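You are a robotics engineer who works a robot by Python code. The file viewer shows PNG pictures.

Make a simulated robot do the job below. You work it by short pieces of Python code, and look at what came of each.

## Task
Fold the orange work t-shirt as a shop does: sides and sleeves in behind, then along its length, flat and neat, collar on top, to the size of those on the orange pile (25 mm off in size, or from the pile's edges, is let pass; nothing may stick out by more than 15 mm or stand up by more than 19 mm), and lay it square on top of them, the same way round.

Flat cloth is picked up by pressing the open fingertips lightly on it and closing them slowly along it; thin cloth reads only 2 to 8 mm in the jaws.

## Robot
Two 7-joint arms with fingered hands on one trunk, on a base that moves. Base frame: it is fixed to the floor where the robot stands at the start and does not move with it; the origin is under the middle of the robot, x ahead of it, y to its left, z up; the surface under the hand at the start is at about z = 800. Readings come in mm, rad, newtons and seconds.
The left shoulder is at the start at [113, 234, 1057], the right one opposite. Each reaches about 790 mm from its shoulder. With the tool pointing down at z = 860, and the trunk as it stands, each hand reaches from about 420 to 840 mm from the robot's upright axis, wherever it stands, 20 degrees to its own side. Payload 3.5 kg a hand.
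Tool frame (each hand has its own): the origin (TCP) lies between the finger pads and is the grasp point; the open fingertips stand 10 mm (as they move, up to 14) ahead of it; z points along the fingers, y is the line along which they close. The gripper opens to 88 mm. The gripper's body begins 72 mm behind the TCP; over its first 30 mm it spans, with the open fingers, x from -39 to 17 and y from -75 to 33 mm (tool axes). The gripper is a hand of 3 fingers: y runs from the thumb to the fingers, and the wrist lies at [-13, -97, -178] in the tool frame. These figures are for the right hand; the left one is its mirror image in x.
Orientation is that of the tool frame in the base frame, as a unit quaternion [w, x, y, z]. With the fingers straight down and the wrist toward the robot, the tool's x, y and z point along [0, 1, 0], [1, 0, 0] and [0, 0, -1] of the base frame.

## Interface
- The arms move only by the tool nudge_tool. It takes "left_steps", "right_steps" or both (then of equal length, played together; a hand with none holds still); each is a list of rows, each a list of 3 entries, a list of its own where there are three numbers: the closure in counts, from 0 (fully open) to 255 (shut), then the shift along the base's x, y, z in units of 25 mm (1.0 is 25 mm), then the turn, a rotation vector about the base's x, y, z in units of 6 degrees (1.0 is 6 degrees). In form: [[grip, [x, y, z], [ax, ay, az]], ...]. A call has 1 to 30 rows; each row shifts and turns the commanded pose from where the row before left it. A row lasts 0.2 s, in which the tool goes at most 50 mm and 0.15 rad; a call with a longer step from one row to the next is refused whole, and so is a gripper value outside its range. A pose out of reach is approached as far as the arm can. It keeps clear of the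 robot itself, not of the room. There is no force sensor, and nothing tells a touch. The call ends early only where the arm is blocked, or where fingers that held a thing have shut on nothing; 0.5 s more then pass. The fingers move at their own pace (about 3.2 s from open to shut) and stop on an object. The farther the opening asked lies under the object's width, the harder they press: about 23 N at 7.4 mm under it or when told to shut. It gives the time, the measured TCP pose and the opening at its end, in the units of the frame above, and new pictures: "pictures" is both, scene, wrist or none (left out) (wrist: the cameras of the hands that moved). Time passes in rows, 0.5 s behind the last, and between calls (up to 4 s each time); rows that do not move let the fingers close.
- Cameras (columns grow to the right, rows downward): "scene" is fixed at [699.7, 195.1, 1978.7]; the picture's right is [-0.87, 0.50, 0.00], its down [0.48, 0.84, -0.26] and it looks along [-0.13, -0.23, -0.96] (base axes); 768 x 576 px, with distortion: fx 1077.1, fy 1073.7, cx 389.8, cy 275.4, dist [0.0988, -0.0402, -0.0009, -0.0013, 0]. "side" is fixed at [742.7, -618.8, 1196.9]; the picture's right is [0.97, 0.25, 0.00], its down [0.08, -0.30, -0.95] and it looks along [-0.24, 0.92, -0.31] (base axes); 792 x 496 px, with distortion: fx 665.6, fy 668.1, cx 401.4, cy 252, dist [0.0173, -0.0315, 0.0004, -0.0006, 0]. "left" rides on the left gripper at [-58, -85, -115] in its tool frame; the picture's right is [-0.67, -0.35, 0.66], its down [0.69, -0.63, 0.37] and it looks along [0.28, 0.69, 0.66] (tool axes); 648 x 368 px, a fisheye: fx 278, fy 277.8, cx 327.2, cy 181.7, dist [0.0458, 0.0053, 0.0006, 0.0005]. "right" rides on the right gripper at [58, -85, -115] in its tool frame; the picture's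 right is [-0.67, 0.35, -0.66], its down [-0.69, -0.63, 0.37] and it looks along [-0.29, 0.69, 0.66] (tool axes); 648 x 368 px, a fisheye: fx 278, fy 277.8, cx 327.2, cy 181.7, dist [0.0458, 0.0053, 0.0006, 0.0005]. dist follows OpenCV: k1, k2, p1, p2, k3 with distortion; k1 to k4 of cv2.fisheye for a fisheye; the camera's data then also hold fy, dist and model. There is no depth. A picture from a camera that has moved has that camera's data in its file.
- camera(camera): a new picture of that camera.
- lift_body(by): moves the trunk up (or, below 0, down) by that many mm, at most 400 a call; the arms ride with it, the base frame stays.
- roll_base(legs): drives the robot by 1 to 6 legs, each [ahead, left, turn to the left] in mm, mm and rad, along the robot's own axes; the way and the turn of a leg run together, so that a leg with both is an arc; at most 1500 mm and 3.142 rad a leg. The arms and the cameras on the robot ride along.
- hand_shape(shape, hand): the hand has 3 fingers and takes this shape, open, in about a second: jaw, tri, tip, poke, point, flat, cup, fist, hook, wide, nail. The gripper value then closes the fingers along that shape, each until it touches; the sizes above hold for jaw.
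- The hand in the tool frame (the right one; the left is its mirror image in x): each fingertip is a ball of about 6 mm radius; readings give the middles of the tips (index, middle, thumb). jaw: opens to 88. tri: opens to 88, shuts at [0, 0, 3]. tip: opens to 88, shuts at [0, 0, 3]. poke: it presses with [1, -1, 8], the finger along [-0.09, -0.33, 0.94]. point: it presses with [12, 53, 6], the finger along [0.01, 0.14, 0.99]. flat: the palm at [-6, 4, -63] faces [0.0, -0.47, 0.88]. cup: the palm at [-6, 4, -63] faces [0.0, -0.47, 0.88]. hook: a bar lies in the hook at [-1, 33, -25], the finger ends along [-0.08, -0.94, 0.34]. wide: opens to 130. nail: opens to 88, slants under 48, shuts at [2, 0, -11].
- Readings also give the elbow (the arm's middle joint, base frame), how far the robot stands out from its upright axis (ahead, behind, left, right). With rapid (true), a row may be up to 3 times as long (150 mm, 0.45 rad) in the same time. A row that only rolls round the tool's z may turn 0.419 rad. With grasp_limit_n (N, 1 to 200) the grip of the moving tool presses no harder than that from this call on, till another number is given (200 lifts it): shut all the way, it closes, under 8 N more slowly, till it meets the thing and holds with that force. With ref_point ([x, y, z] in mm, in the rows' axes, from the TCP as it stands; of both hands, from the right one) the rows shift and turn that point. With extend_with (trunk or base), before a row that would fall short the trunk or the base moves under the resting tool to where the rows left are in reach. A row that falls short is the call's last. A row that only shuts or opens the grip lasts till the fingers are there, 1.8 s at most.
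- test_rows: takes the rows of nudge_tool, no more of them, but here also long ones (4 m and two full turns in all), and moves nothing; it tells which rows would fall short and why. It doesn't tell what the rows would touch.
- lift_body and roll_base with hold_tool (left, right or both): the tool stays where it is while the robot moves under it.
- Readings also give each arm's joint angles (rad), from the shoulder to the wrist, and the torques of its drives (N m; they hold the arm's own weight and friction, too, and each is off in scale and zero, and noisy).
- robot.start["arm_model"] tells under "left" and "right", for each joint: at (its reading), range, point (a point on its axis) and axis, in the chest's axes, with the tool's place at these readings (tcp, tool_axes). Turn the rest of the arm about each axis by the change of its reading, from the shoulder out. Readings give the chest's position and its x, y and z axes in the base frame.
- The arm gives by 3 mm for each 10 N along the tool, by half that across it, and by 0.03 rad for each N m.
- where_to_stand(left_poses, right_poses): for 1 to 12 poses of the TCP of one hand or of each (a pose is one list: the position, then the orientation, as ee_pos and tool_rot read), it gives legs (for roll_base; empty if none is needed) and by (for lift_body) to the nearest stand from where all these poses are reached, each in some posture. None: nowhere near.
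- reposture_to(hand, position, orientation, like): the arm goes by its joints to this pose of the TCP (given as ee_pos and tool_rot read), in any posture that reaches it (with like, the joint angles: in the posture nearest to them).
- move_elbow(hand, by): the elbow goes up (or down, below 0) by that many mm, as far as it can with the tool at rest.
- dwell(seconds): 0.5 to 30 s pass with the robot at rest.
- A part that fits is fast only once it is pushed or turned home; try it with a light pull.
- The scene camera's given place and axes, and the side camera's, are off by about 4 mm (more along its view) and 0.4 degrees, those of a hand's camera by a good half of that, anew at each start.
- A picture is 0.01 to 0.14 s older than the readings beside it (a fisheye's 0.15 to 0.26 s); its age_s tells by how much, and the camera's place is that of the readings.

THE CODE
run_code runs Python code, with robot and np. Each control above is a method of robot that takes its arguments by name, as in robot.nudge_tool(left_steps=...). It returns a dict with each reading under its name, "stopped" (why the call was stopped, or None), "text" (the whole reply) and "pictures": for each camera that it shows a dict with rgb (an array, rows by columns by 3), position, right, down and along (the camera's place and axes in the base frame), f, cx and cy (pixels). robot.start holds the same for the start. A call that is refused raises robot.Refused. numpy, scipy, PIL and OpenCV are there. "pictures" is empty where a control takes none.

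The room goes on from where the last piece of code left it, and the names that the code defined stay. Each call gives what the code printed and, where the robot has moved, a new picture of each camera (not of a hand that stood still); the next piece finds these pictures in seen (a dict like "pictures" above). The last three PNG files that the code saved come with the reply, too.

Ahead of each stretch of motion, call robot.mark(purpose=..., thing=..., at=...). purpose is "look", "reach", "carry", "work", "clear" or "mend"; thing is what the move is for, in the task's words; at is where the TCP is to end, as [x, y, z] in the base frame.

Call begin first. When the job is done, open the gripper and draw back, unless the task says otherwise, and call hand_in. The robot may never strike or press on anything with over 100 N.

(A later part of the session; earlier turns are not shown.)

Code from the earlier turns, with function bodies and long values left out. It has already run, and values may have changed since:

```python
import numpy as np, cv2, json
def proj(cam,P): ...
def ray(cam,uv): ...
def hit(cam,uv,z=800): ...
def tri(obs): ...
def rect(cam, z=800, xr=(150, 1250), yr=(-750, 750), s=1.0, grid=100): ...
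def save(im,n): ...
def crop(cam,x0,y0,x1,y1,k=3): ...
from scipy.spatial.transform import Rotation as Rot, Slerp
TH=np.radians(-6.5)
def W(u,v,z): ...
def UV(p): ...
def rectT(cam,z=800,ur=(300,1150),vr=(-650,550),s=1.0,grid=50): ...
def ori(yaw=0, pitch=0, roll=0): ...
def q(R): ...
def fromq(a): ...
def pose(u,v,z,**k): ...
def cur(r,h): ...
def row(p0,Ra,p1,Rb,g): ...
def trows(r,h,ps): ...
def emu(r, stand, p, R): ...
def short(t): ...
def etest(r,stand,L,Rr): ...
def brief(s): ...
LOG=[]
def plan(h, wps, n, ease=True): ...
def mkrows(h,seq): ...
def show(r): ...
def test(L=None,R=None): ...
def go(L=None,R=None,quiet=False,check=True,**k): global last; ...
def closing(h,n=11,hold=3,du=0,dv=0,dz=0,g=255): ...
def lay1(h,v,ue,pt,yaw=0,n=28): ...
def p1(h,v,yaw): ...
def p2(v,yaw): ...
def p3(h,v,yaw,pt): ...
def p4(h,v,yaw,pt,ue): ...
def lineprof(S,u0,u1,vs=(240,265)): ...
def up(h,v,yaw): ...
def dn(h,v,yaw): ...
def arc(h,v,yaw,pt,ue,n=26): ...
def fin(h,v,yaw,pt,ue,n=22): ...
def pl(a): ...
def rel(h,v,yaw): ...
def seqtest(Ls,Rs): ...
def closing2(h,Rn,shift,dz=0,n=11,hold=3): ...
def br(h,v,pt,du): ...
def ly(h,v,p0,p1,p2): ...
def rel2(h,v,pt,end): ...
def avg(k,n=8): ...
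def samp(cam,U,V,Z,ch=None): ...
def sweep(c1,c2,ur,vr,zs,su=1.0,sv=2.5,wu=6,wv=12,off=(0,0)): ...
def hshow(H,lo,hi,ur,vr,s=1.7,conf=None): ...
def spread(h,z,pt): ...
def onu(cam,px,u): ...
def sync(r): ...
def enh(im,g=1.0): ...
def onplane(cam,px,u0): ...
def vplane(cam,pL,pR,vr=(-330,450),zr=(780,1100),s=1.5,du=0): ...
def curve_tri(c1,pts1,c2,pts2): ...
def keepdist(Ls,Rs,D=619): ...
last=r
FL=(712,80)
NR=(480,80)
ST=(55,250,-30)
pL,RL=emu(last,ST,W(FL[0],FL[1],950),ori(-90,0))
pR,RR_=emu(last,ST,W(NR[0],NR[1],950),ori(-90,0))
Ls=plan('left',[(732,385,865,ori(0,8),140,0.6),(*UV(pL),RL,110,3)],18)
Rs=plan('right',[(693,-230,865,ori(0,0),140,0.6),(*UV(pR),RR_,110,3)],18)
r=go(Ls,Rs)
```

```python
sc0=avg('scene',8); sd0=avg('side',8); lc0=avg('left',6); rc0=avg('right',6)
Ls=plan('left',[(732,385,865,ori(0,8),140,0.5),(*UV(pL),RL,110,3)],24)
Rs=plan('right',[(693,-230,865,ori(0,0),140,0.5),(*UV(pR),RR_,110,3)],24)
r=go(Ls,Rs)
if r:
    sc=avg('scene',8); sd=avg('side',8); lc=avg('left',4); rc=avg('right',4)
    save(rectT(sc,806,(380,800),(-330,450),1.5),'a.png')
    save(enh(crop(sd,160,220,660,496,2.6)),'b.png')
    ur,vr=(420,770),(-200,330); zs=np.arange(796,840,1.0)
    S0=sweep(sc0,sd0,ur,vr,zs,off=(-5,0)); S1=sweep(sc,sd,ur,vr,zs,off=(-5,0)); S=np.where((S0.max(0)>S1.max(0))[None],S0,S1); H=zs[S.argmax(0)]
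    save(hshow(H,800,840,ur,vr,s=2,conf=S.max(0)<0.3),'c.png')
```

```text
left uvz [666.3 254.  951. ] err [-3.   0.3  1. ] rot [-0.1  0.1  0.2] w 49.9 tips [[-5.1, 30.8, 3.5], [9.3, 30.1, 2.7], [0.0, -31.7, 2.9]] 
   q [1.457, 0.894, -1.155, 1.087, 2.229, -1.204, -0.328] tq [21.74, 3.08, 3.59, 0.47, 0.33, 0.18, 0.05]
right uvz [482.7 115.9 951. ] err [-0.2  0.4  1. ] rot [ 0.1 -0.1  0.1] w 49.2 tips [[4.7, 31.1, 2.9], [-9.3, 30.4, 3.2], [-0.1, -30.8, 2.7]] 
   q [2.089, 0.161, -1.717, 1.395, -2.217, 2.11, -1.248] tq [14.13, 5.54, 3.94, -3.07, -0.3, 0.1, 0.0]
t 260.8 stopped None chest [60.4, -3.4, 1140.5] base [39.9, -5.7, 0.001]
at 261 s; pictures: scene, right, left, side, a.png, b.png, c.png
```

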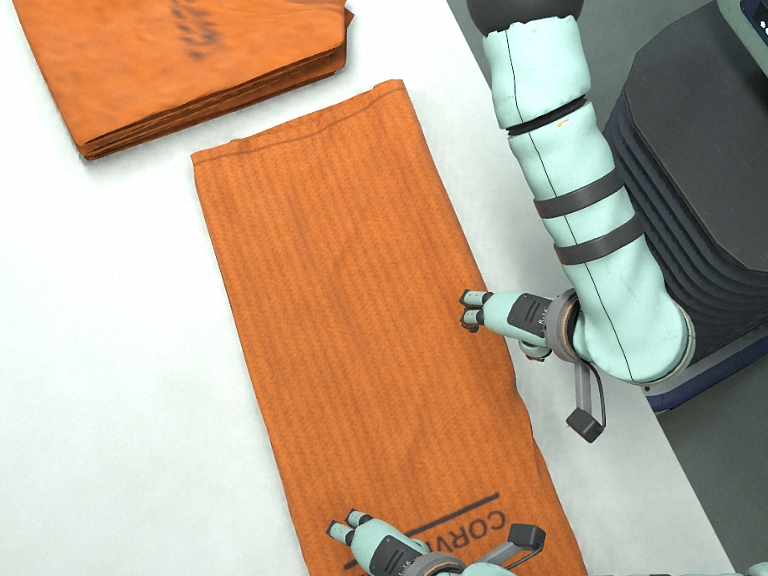

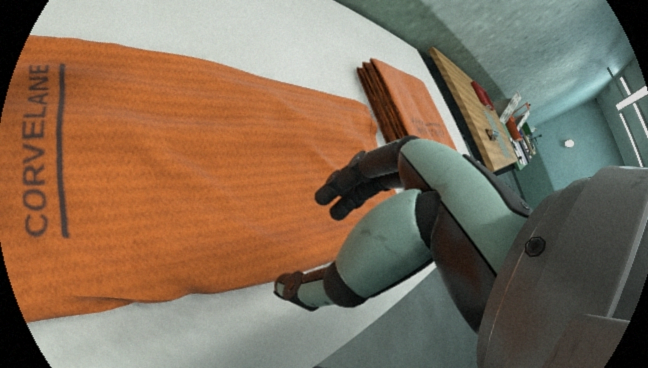

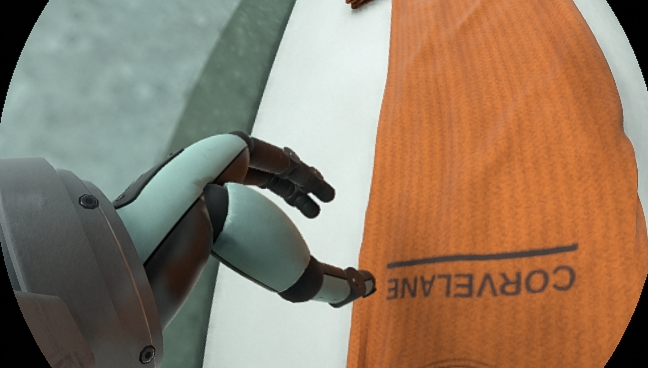

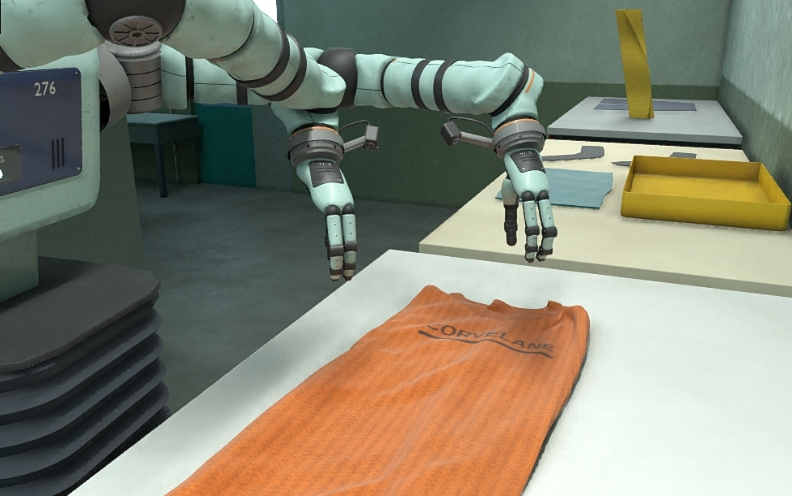

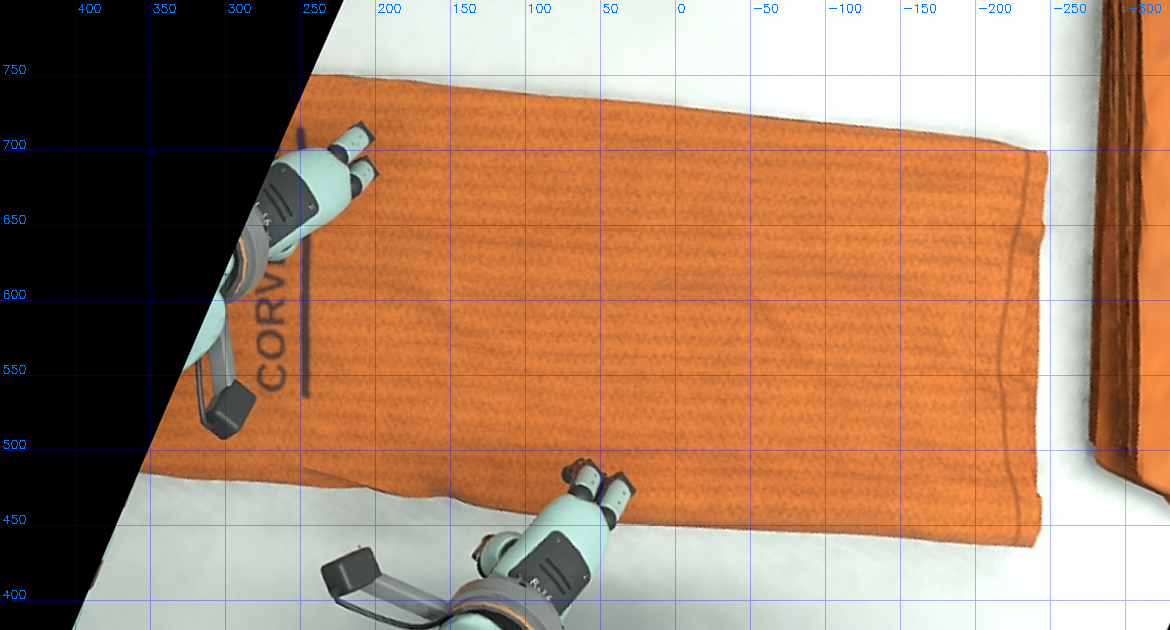

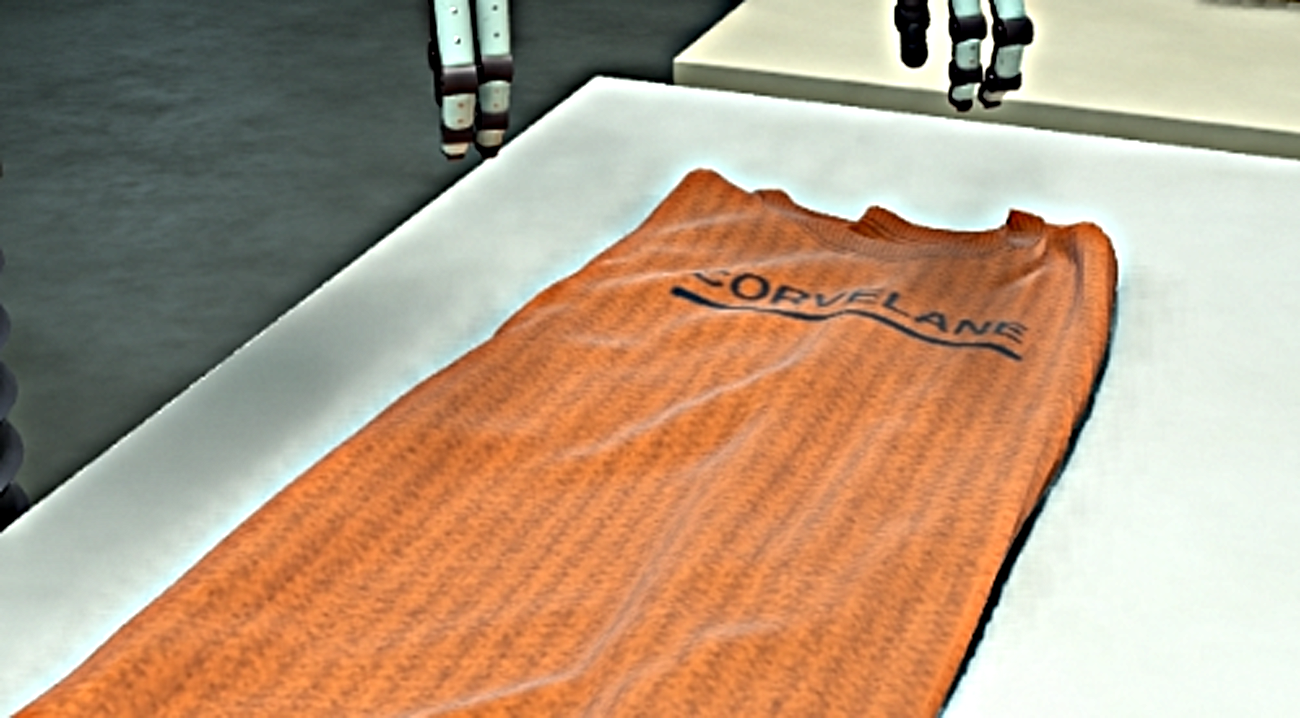

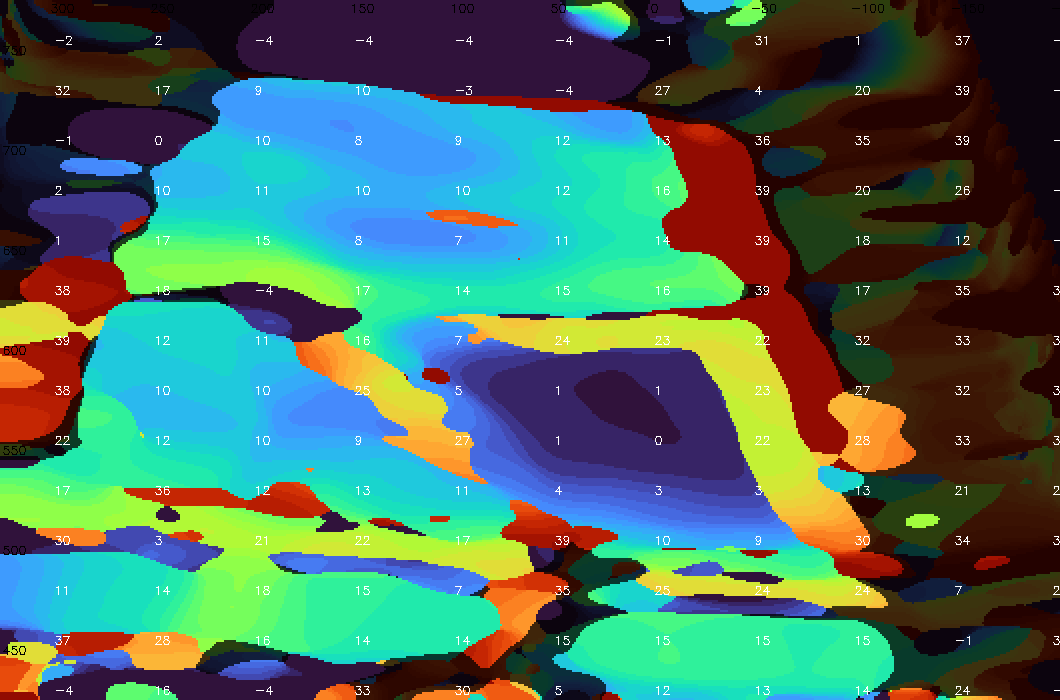

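```python
def handcam(h,r_,tmpl):
    p,R=cur(r_,h); p0,R0_=cur(last,h); T=R*R0_.inv(); c=dict(tmpl)
    c['position']=p+T.apply(np.array(tmpl['position'])-p0)
    for k in ('right','down','along'): c[k]=T.apply(np.array(tmpl[k]))
    return c
for r_ in LOG:
    if abs(r_['clock']-209.5)<0.3:
        c=handcam('right',r_,rc); print(UV(c['position']))
        print('leg A foot',UV(hit(c,[(322,288),(326,282),(365,312)],0)).round(0))
        print('leg B foot',UV(hit(c,[(92,74),(96,70),(48,12)],0)).round(0))
        print('platform',UV(hit(c,[(82,162),(110,160),(170,210),(172,235),(125,305),(180,217)],150)).round(0))
        print('base',UV(np.array([*r_['robot x, y, heading'][:2],0])))
print(robot.start['text'][:1500])
```

```text
[ 302.37364226 -169.323731   1197.19069586]
leg A foot [[  393.  -876.     0.]
 [  428.  -874.     0.]
 [  430. -1187.     0.]]
leg B foot [[ 377.  558.    0.]
 [ 401.  560.    0.]
 [ 399. 1007.    0.]]
platform [[ 131.  236.  150.]
 [ 210.  163.  150.]
 [ 235. -120.  150.]
 [ 173. -184.  150.]
 [-142. -211.  150.]
 [ 241. -163.  150.]]
base [-2.6235167 -1.7079696  0.       ]
clock: 0.0
left_ee_pos: [473.6, 192.3, 1018.5]
left_tool_rot: [-0.001, 0.706, 0.708, -0.002]
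left_width: 87.6
left_shape: jaw
left_fingertips: [[-4.9, 49.2, 1.9], [8.8, 50.6, 3.3], [0.3, -49.8, 0.9]]
left_joint angles: [1.689, 1.401, -0.831, 2.283, 2.046, -1.979, 1.929]
left_joint torques: [13.21, 1.86, 3.21, -1.7, -0.38, -0.15, 0.1]
left_elbow: [289.0, 470.0, 1126.0]
right_ee_pos: [501.1, -168.3, 1031.3]
right_tool_rot: [0.0, 0.707, 0.707, 0.0]
right_width: 87.6
right_shape: jaw
right_fingertips: [[5.1, 48.5, 1.6], [-8.8, 50.2, 2.6], [-0.1, -49.0, 0.8]]
right_joint angles: [2.019, 1.363, -1.213, 2.164, -2.271, 1.784, -2.407]
right_joint torques: [10.53, 1.55, 4.8, -3.2, -0.4, -0.27, 0.02]
right_elbow: [297.0, -446.0, 1172.0]
trunk travel left (down, up): [-136.0, 319.0]
robot x, y, heading: [-2.8, -1.4, 0.001]
stands out: [560.0, 240.0, 540.0, 510.0]
chest position: [53.8, 0.1, 1051.1]
chest axes: [[0.9636, 0.0, -0.2674], [0.0, 1.0, -0.0001], [0.2674, 0.0001, 0.9636]]
at 261 s; pictures: none, as the robot has not moved
```

```python
def leg_to(r_,st_):
    bx,by,bh=r_['robot x, y, heading']; tgt=W(st_[0],st_[1],0)[:2]; th=TH+np.radians(st_[2])-bh
    d=Rot.from_euler('z',-bh).apply([*(tgt-[bx,by]),0])
    k=1 if abs(th)<1e-6 else (th/2)/np.sin(th/2)
    d=Rot.from_euler('z',-th/2).apply(d)*k
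    return [float(d[0]),float(d[1]),float(th)]
lg=leg_to(last,ST); print(lg)
robot.mark(purpose='reach',thing='orange work t-shirt',at=W(FL[0],FL[1],950).tolist())
r=robot.roll_base(legs=[lg]); last=r; LOG.append(r); sync(r); show(r)
bx,by,bh=r['robot x, y, heading']; print(UV(np.array([bx,by,0])),np.degrees(bh-TH))
```

```text
[-37.24508635623302, 253.17067748345207, -0.6380451769779303]
left uvz [710.4  82.7 950.7] err [0. 0. 0.] rot [0. 0. 0.] w 49.9 tips [[-5.1, 30.8, 3.5], [9.3, 30.1, 2.7], [0.0, -31.7, 2.9]] 
   q [1.456, 0.894, -1.155, 1.087, 2.229, -1.204, -0.328] tq [22.38, 3.02, 3.41, 0.85, 0.22, 0.24, 0.1]
right uvz [480.5  82.  950.9] err [0. 0. 0.] rot [0. 0. 0.] w 49.2 tips [[4.7, 31.1, 2.9], [-9.3, 30.4, 3.2], [-0.1, -30.8, 2.7]] 
   q [2.089, 0.161, -1.717, 1.395, -2.217, 2.11, -1.25] tq [13.53, 6.36, 4.53, -2.79, -0.35, 0.04, 0.06]
t 263.4 stopped None chest [102.3, 234.9, 1140.5] base [83.7, 245.2, -0.643]
[ 55.4045363 253.098928    0.       ] -30.341186226911933
at 263 s; pictures: scene, right, left, side
```

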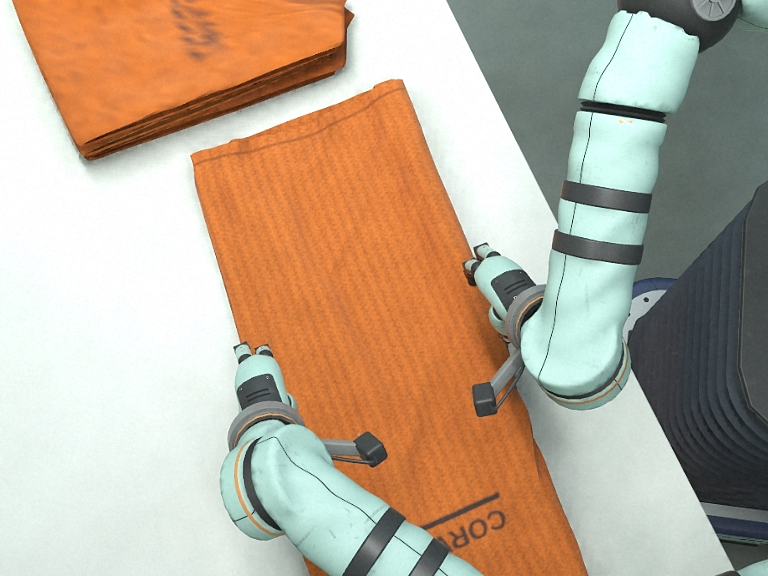

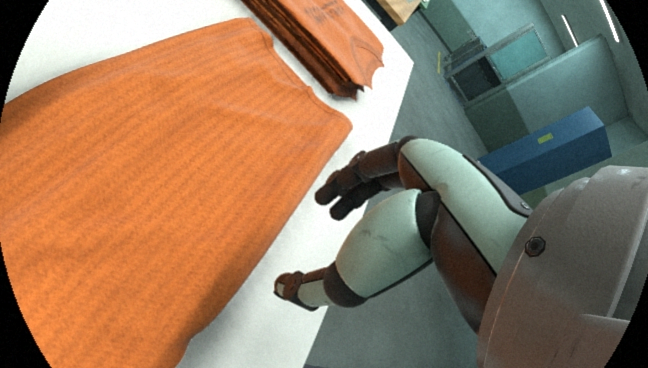

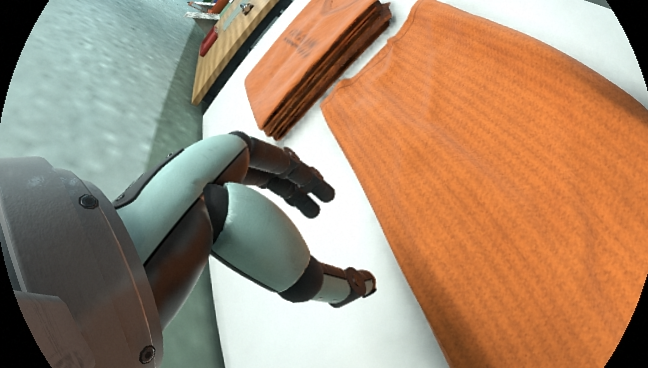

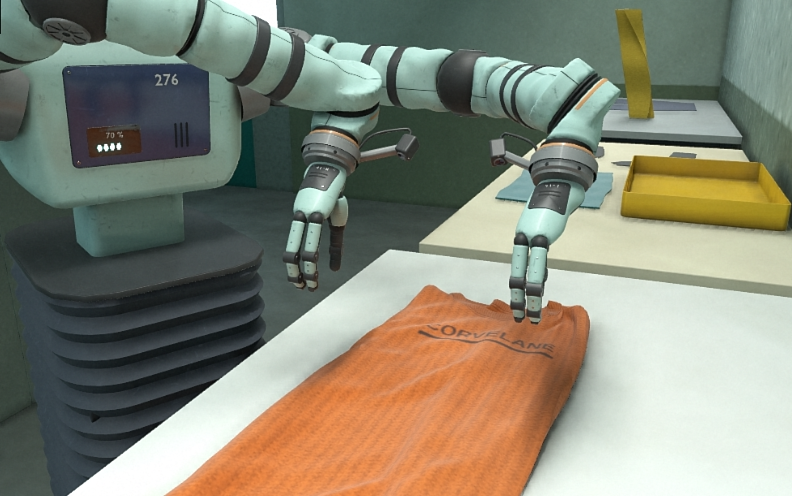

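```python
lc=avg('left',6); rc=avg('right',6); sc=avg('scene',4)
ur,vr=(400,800),(-300,260)
ims=[rectT(c,810,ur,vr,1.3) for c in (lc,rc,sc)]
R=ori(-90,-1.3)
for h,c0 in (('left',(711,78)),('right',(480,82))):
    for t in last[h+'_fingertips']:
        p=UV(W(*c0,807)+R.apply(t)); print(h,p.round(1))
        for I in ims: cv2.circle(I,(int((vr[1]-p[1])*1.3),int((ur[1]-p[0])*1.3)),8,(0,255,0),1)
save(np.hstack(ims[:2]),'a.png'); save(ims[2],'b.png')
```

```text
left [705.9  47.3 802.8]
left [720.3  48.  803.6]
left [711.  109.8 804.8]
right [484.7  51.  803.4]
right [470.7  51.7 803.1]
right [479.9 112.9 805. ]
at 263 s; pictures: a.png, b.png
```

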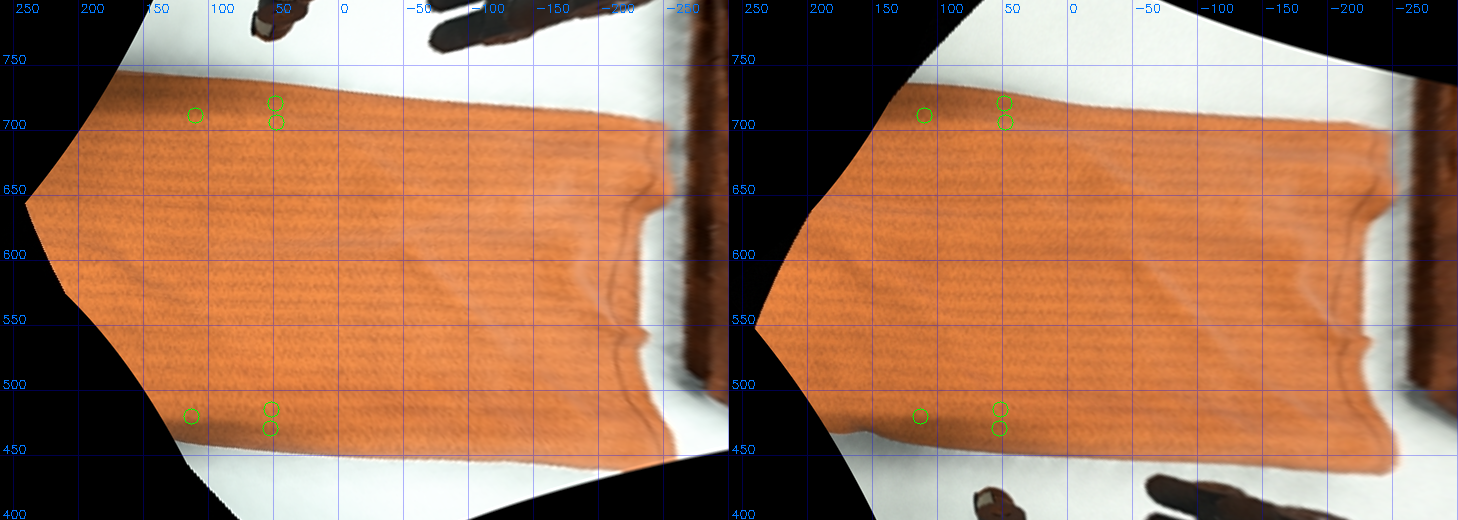

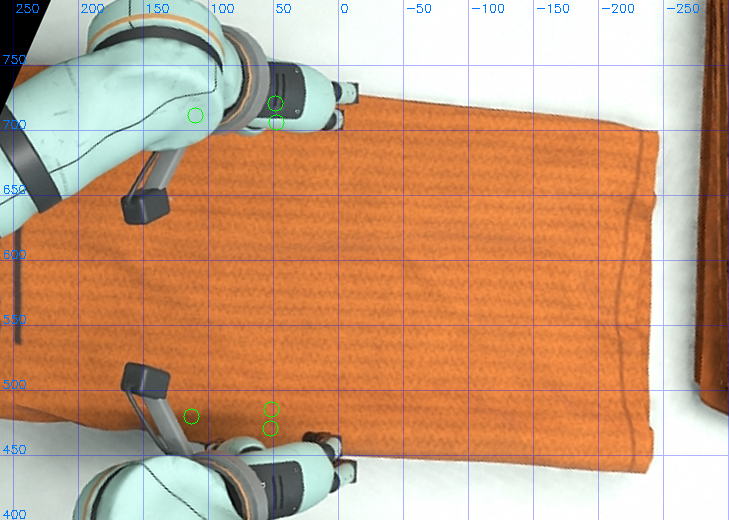

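```python
robot.mark(purpose='reach',thing='orange work t-shirt',at=W(709,78,807).tolist())
Ls=plan('left',[(709,78,860,ori(-90,-1.3),110),(709,78,807,ori(-90,-1.3),110)],12)
Rs=plan('right',[(481,82,860,ori(-90,-1.3),110),(481,82,807,ori(-90,-1.3),110)],12)
r=go(Ls,Rs)
```

```text
left uvz [707.1  77.4 811.2] err [-1.9 -0.6  4.2] rot [-0.4 -0.   0.1] w 49.7 tips [[-5.1, 30.8, 3.5], [9.3, 30.1, 2.7], [0.0, -31.7, 2.9]] 
   q [1.255, 0.686, -1.122, 0.85, 2.11, -1.04, -0.581] tq [15.25, 1.66, 1.21, 0.78, -0.23, -0.44, 0.02]
right uvz [480.2  81.  813.6] err [-0.8 -1.   6.6] rot [-0.3 -0.4 -0.3] w 49.5 tips [[4.7, 31.1, 2.9], [-8.8, 29.9, 2.1], [0.1, -32.1, 2.0]] 
   q [1.794, 0.009, -1.824, 1.225, -2.342, 1.932, -1.108] tq [6.86, 1.93, 1.94, -0.2, 0.83, -0.47, -0.16]
t 266.2 stopped None chest [98.6, 235.7, 1140.8] base [83.7, 245.1, -0.643]
at 266 s; pictures: scene, right, left, side
```

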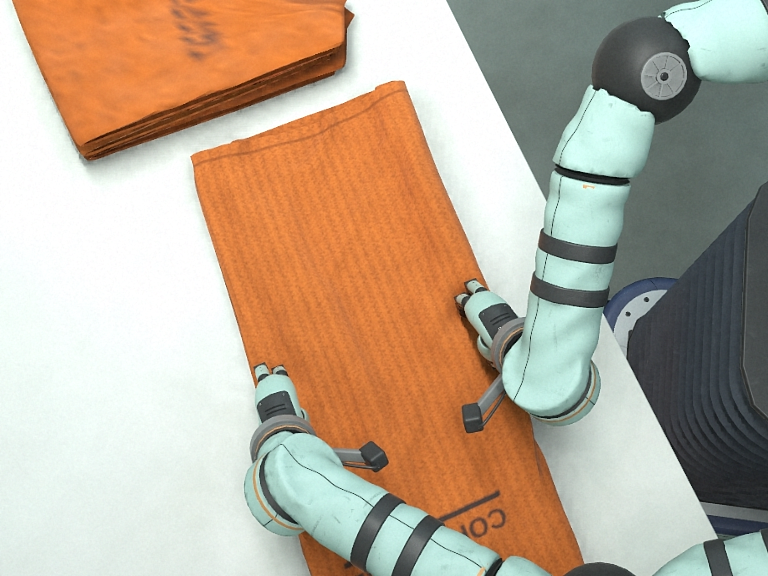

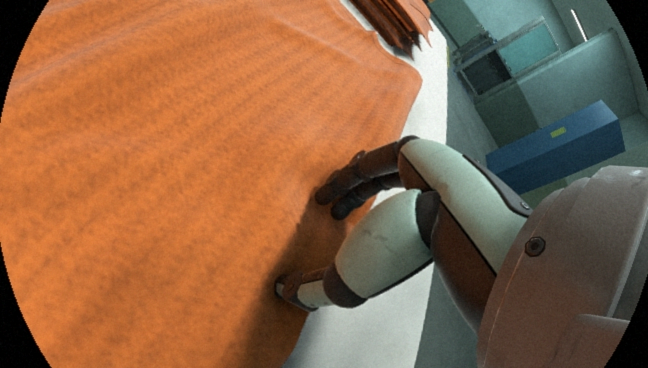

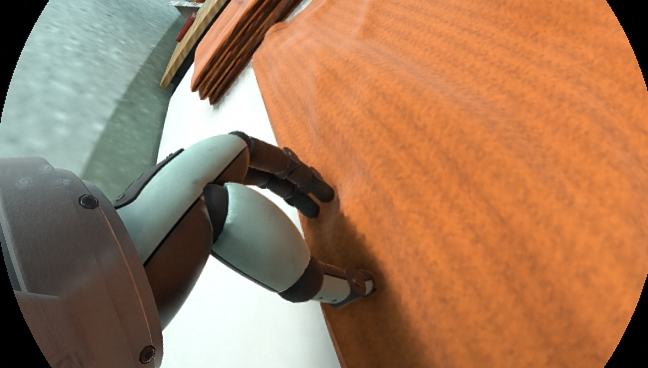

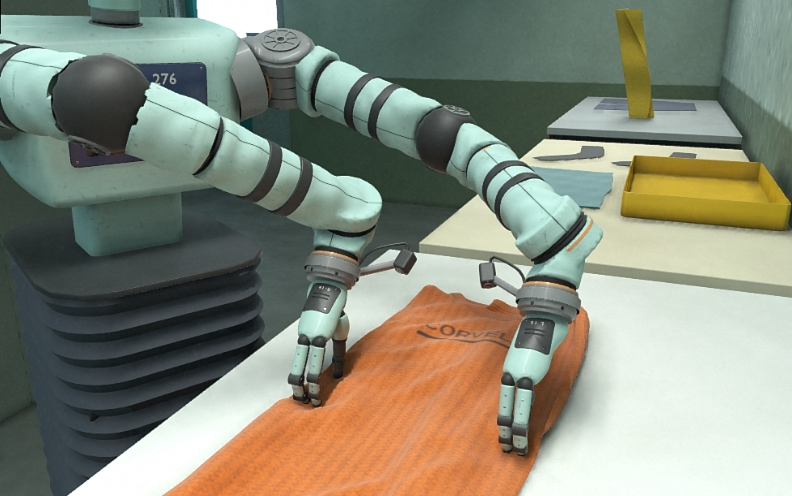

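```python
robot.mark(purpose='work',thing='orange work t-shirt',at=W(709,78,807).tolist())
Ls=closing('left',12,3); Rs=closing('right',12,3,dz=1)
r=go(Ls,Rs)
sc=avg('scene',4); sd=avg('side',4); lc=avg('left',4); rc=avg('right',4)
save(np.hstack([enh(crop(lc,260,150,460,340,4)),enh(crop(rc,190,150,390,340,4))]),'a.png')
save(enh(crop(sd,240,300,600,496,3.5)),'b.png')
```

```text
left uvz [707.1  76.3 810.9] err [-1.9 -1.7  3.9] rot [-0.2 -0.  -0. ] w 6.9 tips [[-2.5, 9.5, 2.9], [8.1, 7.7, 1.1], [-0.3, -3.8, -0.3]] 
   q [1.258, 0.682, -1.122, 0.845, 2.112, -1.045, -0.581] tq [16.19, 2.81, 1.17, 0.02, -0.55, -0.31, -0.06]
right uvz [480.3  80.9 813.1] err [-0.7 -1.1  5.1] rot [-0.3 -0.4 -0.3] w 9.9 tips [[8.0, 8.3, 2.8], [-9.2, 10.6, 1.9], [2.1, -6.4, -0.1]] 
   q [1.794, 0.009, -1.824, 1.225, -2.342, 1.932, -1.108] tq [9.33, 2.02, 2.62, -0.7, 0.41, -0.5, -0.09]
t 271.7 stopped None chest [98.8, 235.0, 1140.5] base [83.7, 245.1, -0.643]
at 272 s; pictures: scene, right, left, side, a.png, b.png
```

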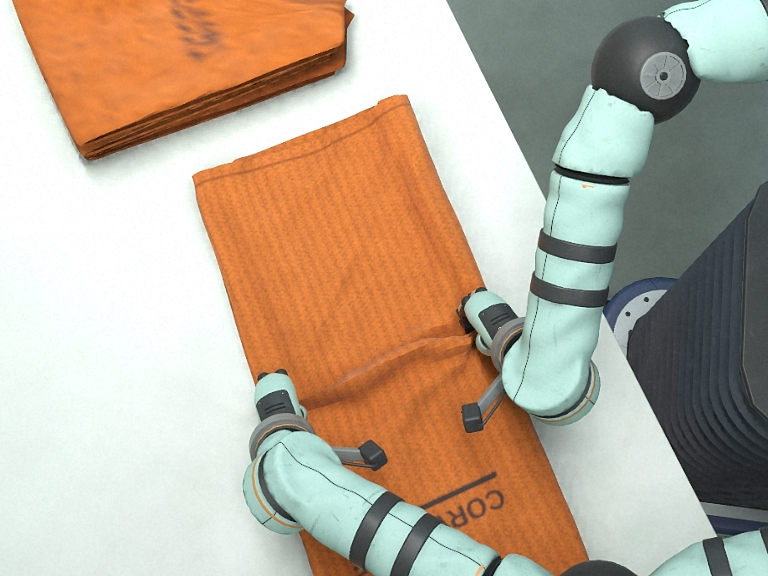

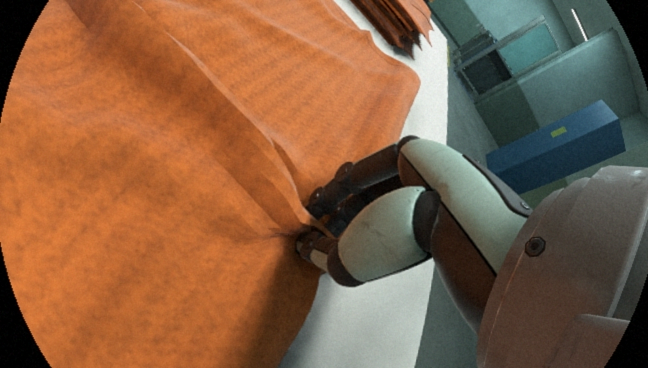

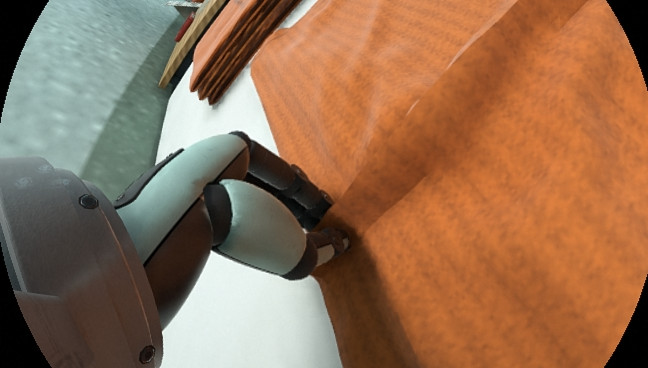

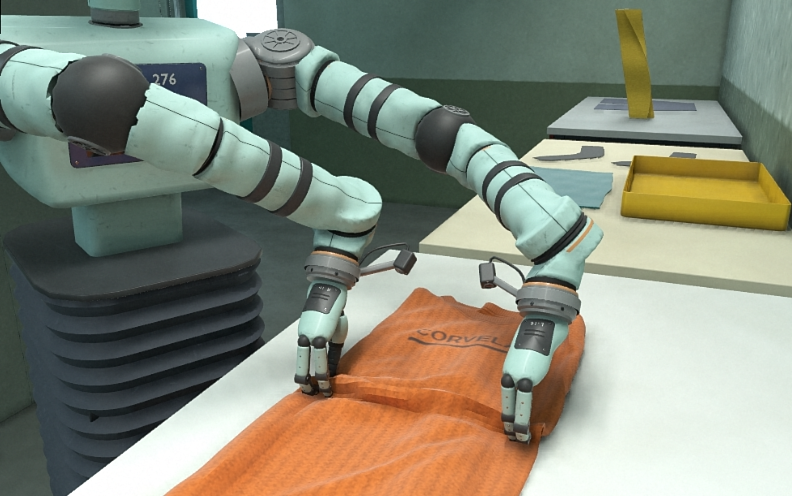

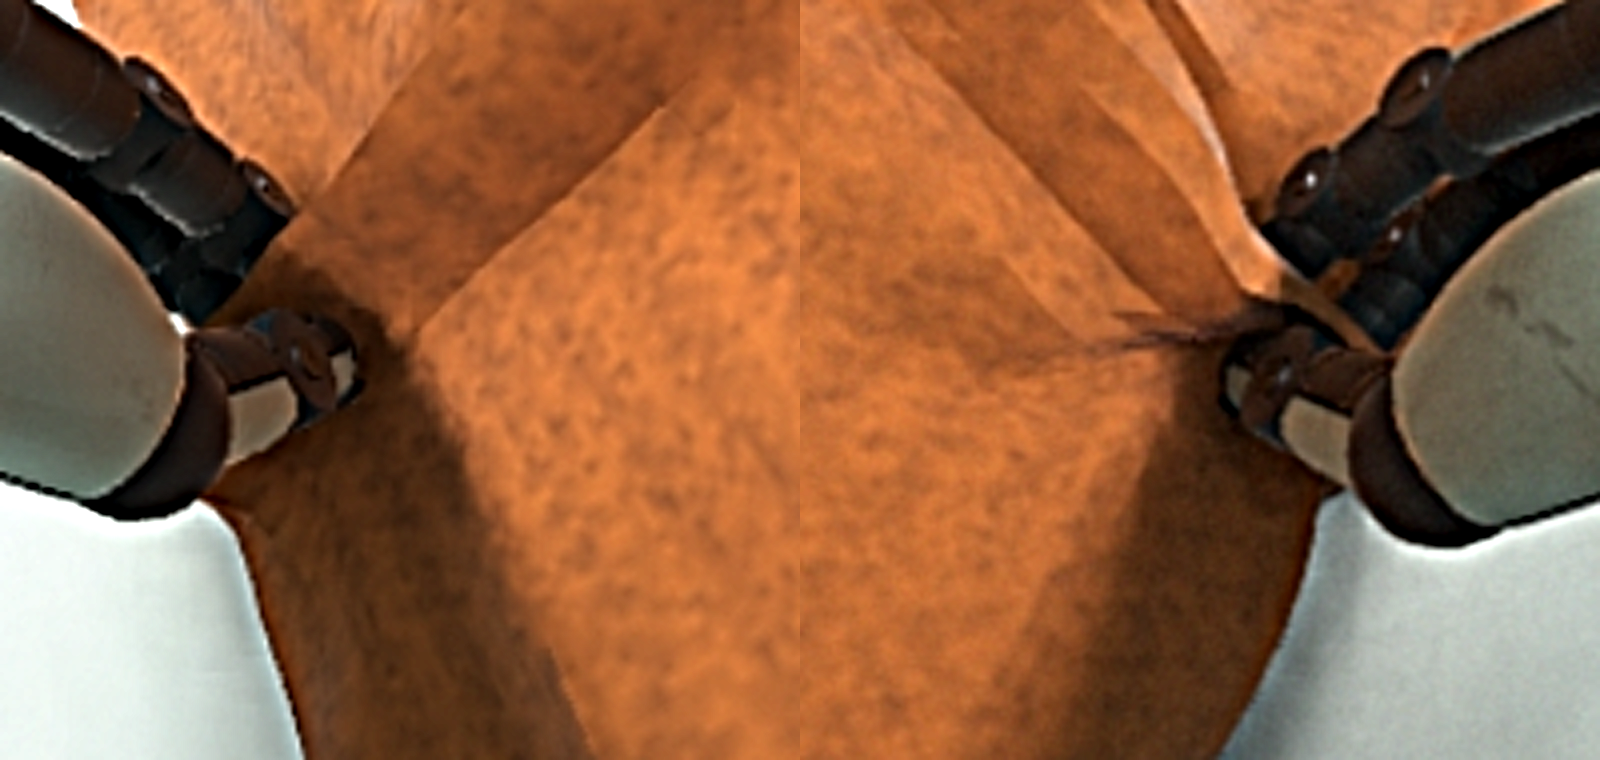

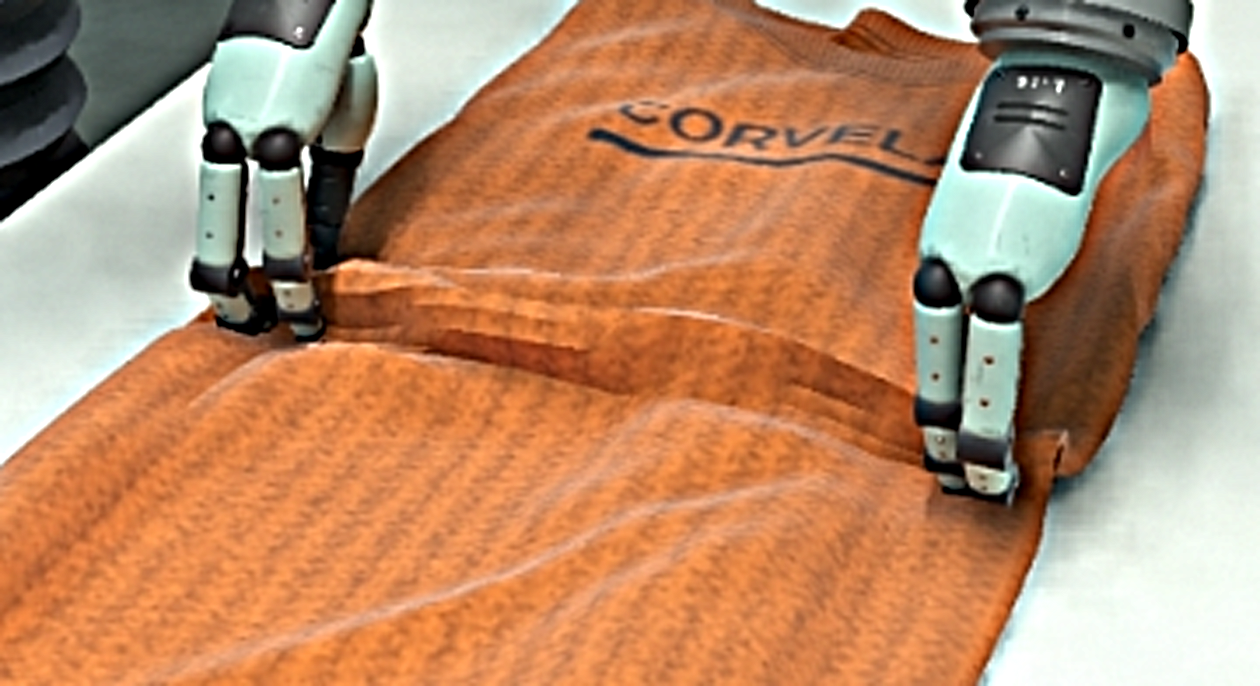

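```python
robot.mark(purpose='work',thing='orange work t-shirt',at=W(714,78,920).tolist())
Ls=plan('left',[(711,78,850,ori(-90,-1),255),(714,78,920,ori(-90,0),255)],11)
Rs=plan('right',[(479,82,850,ori(-90,-1),255),(476,82,920,ori(-90,0),255)],11)
r=go(Ls,Rs)
sc=avg('scene',4); sd=avg('side',4)
save(enh(crop(sd,200,200,620,496,3)),'b.png')
```

```text
left uvz [712.7  76.8 920.1] err [-1.3 -1.2  0.1] rot [ 0.2 -0.  -0. ] w 5.3 tips [[-7.4, 7.7, 3.1], [9.3, 7.3, 2.3], [-2.3, -4.3, 0.5]] 
   q [1.408, 0.841, -1.136, 1.035, 2.183, -1.175, -0.374] tq [22.1, 3.36, 3.19, 0.8, 0.29, 0.23, 0.16]
right uvz [475.3  81.3 920.7] err [-0.7 -0.7  0.7] rot [ 0.5  0.1 -0.2] w 7.4 tips [[1.3, 9.1, 2.5], [-9.4, 8.8, 2.2], [-0.2, -5.1, 0.7]] 
   q [2.04, 0.14, -1.749, 1.407, -2.215, 2.054, -1.18] tq [13.51, 5.21, 3.99, -2.83, -0.28, 0.1, 0.0]
t 275.0 stopped None chest [101.9, 234.1, 1140.2] base [83.7, 245.1, -0.643]
at 275 s; pictures: scene, right, left, side, b.png
```

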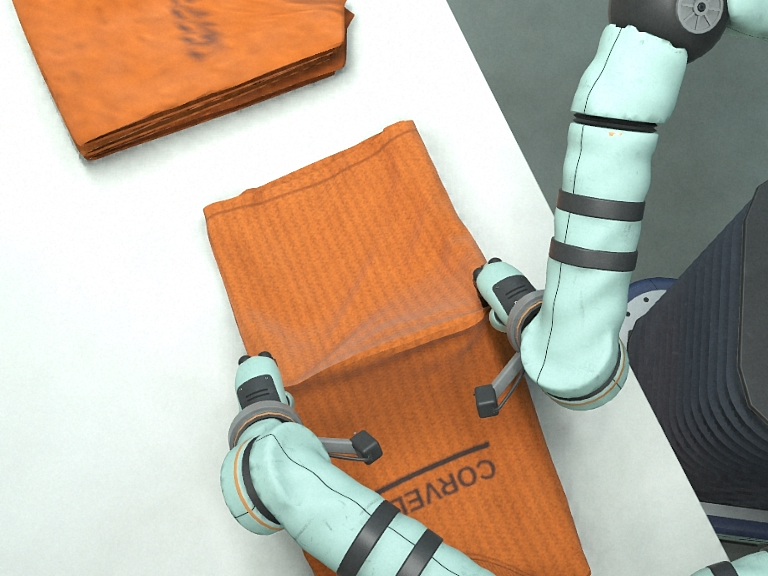

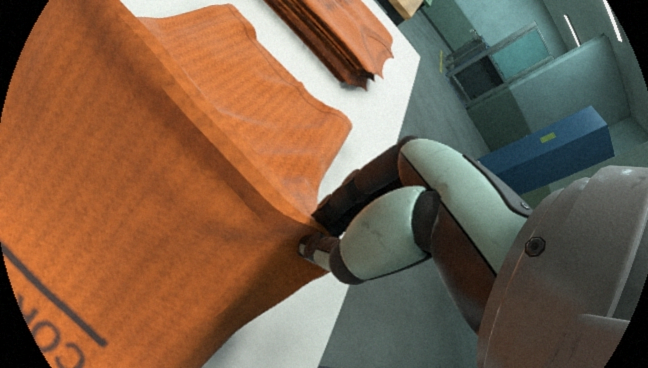

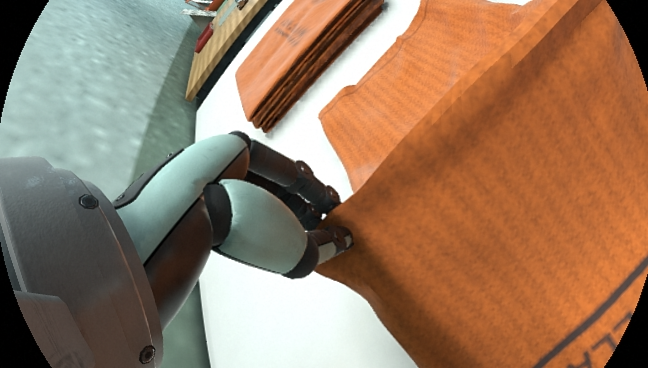

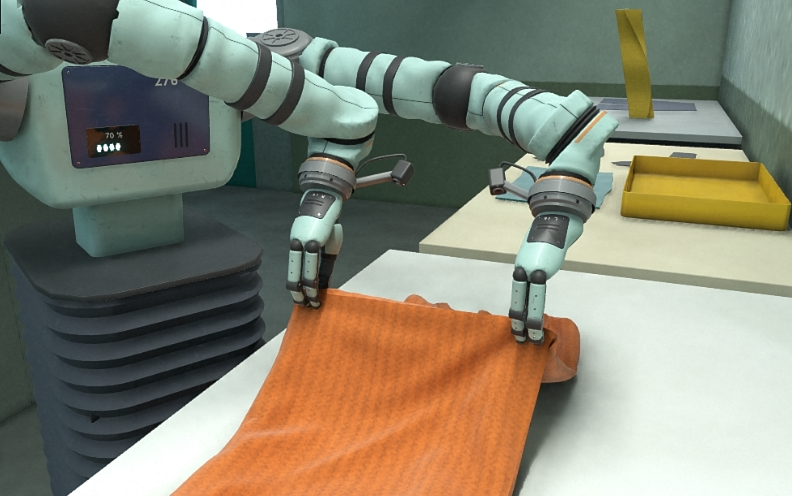

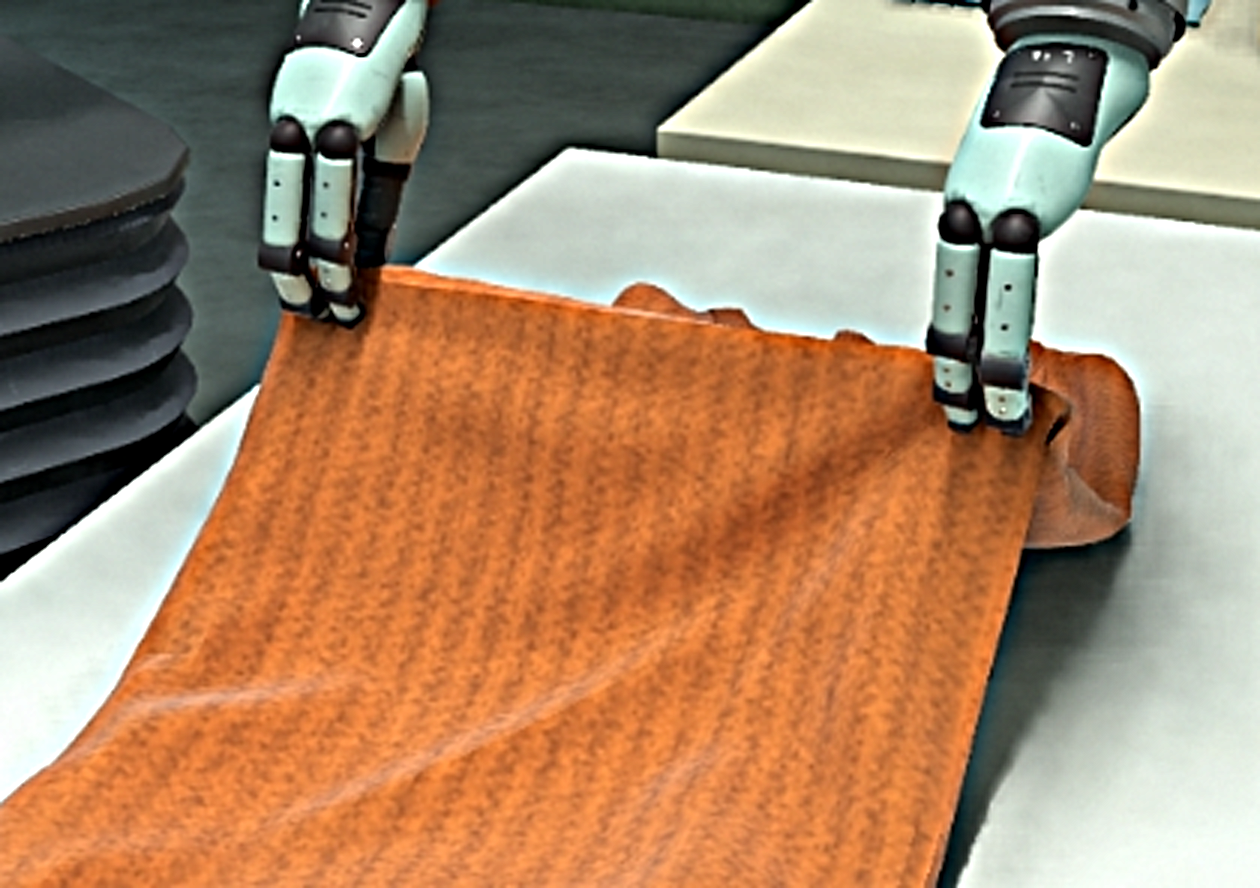

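```python
robot.mark(purpose='work',thing='orange work t-shirt',at=W(714,138,1060).tolist())
Ls=plan('left',[(714,122,975,ori(-90,0),255),(714,138,1060,ori(-90,0),255)],14)
Rs=plan('right',[(476,126,975,ori(-90,0),255),(476,142,1060,ori(-90,0),255)],14)
r=go(Ls,Rs)
if r:
    sc=avg('scene',4); sd=avg('side',4)
    save(enh(crop(sd,200,120,620,496,2.6)),'b.png')
```

```text
NOT RUN: right hand would fall short: row 12 (row 12: the arm would meet the robot's body; short by 7.0 mm and 0.0 rad; the last pose is in reach with the trunk moved by 50.0 mm) |
at 275 s; pictures: scene, side
```

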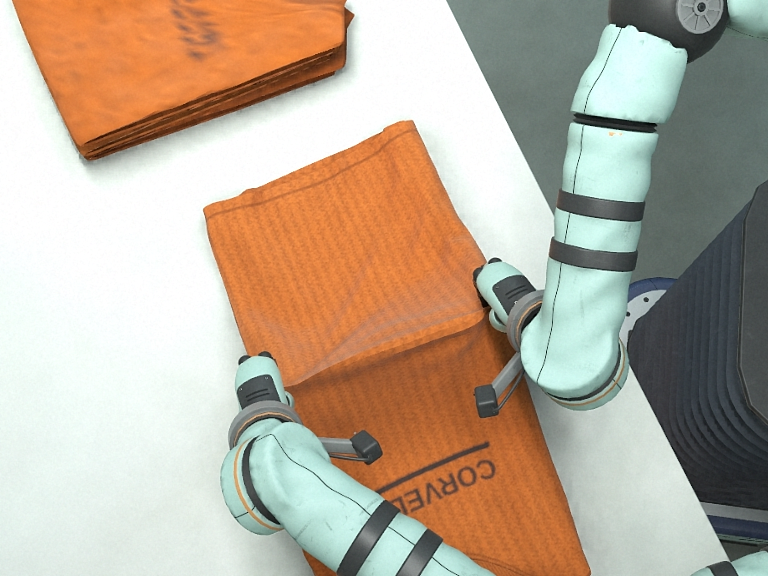

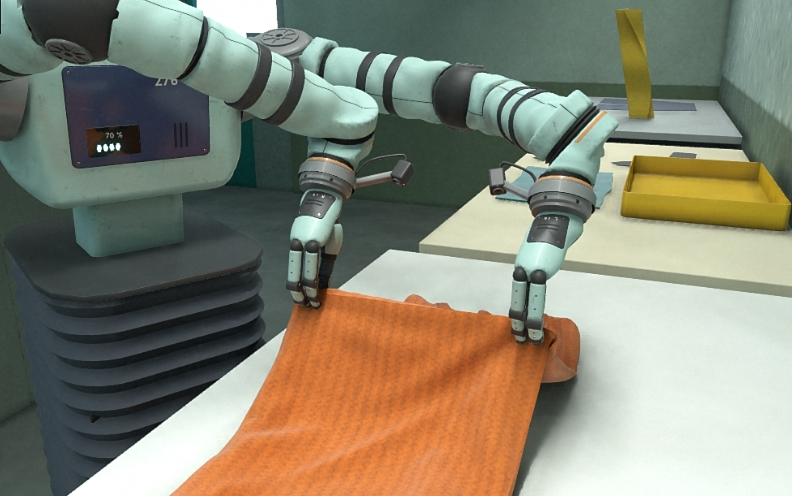

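```python
robot.mark(purpose='work',thing='orange work t-shirt',at=W(714,125,1230).tolist())
Ls=plan('left',[(714,125,1000,ori(-90,0),255)],9)
Rs=plan('right',[(476,129,1000,ori(-90,0),255)],9)
r=go(Ls,Rs)
if r:
    sd1=robot.camera(camera='side')['pictures']['side']
    r=robot.lift_body(by=110); last=r; LOG.append(r); sync(r); show(r)
    sc=avg('scene',4); sd=avg('side',4)
    save(np.hstack([enh(crop(sd1,200,120,620,496,1.8)),enh(crop(sd,200,120,620,496,1.8))]),'b.png')
```

```text
left uvz [ 712.7  124.2 1000.1] err [-1.3 -0.8  0.1] rot [ 0.1 -0.   0.1] w 4.8 tips [[-6.3, 8.1, 3.3], [9.3, 5.7, 2.2], [-1.6, -4.6, 1.1]] 
   q [1.491, 1.04, -1.127, 1.197, 2.306, -1.304, -0.276] tq [21.79, 3.07, 3.99, 0.24, 0.36, 0.18, 0.06]
right uvz [ 475.7  129.5 1000.3] err [-0.3  0.5  0.3] rot [ 0.5  0.1 -0.2] w 7.4 tips [[1.3, 9.1, 2.5], [-9.4, 8.8, 2.2], [-0.2, -5.1, 0.7]] 
   q [2.182, 0.091, -1.613, 1.312, -2.243, 2.281, -1.365] tq [12.95, 6.64, 4.01, -3.62, -0.31, 0.06, 0.08]
t 277.5 stopped None chest [102.0, 234.6, 1139.8] base [83.7, 245.1, -0.643]
left uvz [ 713.3  124.1 1108.6] err [0. 0. 0.] rot [0. 0. 0.] w 4.6 tips [[-6.3, 8.1, 3.3], [9.3, 5.7, 2.2], [-1.6, -4.6, 1.1]] 
   q [1.264, 0.756, -0.672, 0.93, 2.044, -1.602, -0.26] tq [23.44, 4.01, 2.9, 2.27, 0.49, 0.17, 0.06]
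right uvz [ 476.2  128.9 1108.8] err [0. 0. 0.] rot [0. 0. 0.] w 7.4 tips [[1.3, 9.1, 2.5], [-9.4, 8.8, 2.2], [-0.2, -5.1, 0.7]] 
   q [2.054, 0.033, -1.639, 1.176, -2.258, 2.238, -1.447] tq [13.51, 7.57, 3.98, -2.99, -0.32, 0.13, 0.01]
t 279.8 stopped None chest [76.5, 253.8, 1253.1] base [83.7, 245.1, -0.643]
at 281 s; pictures: scene, right, left, side, b.png
```

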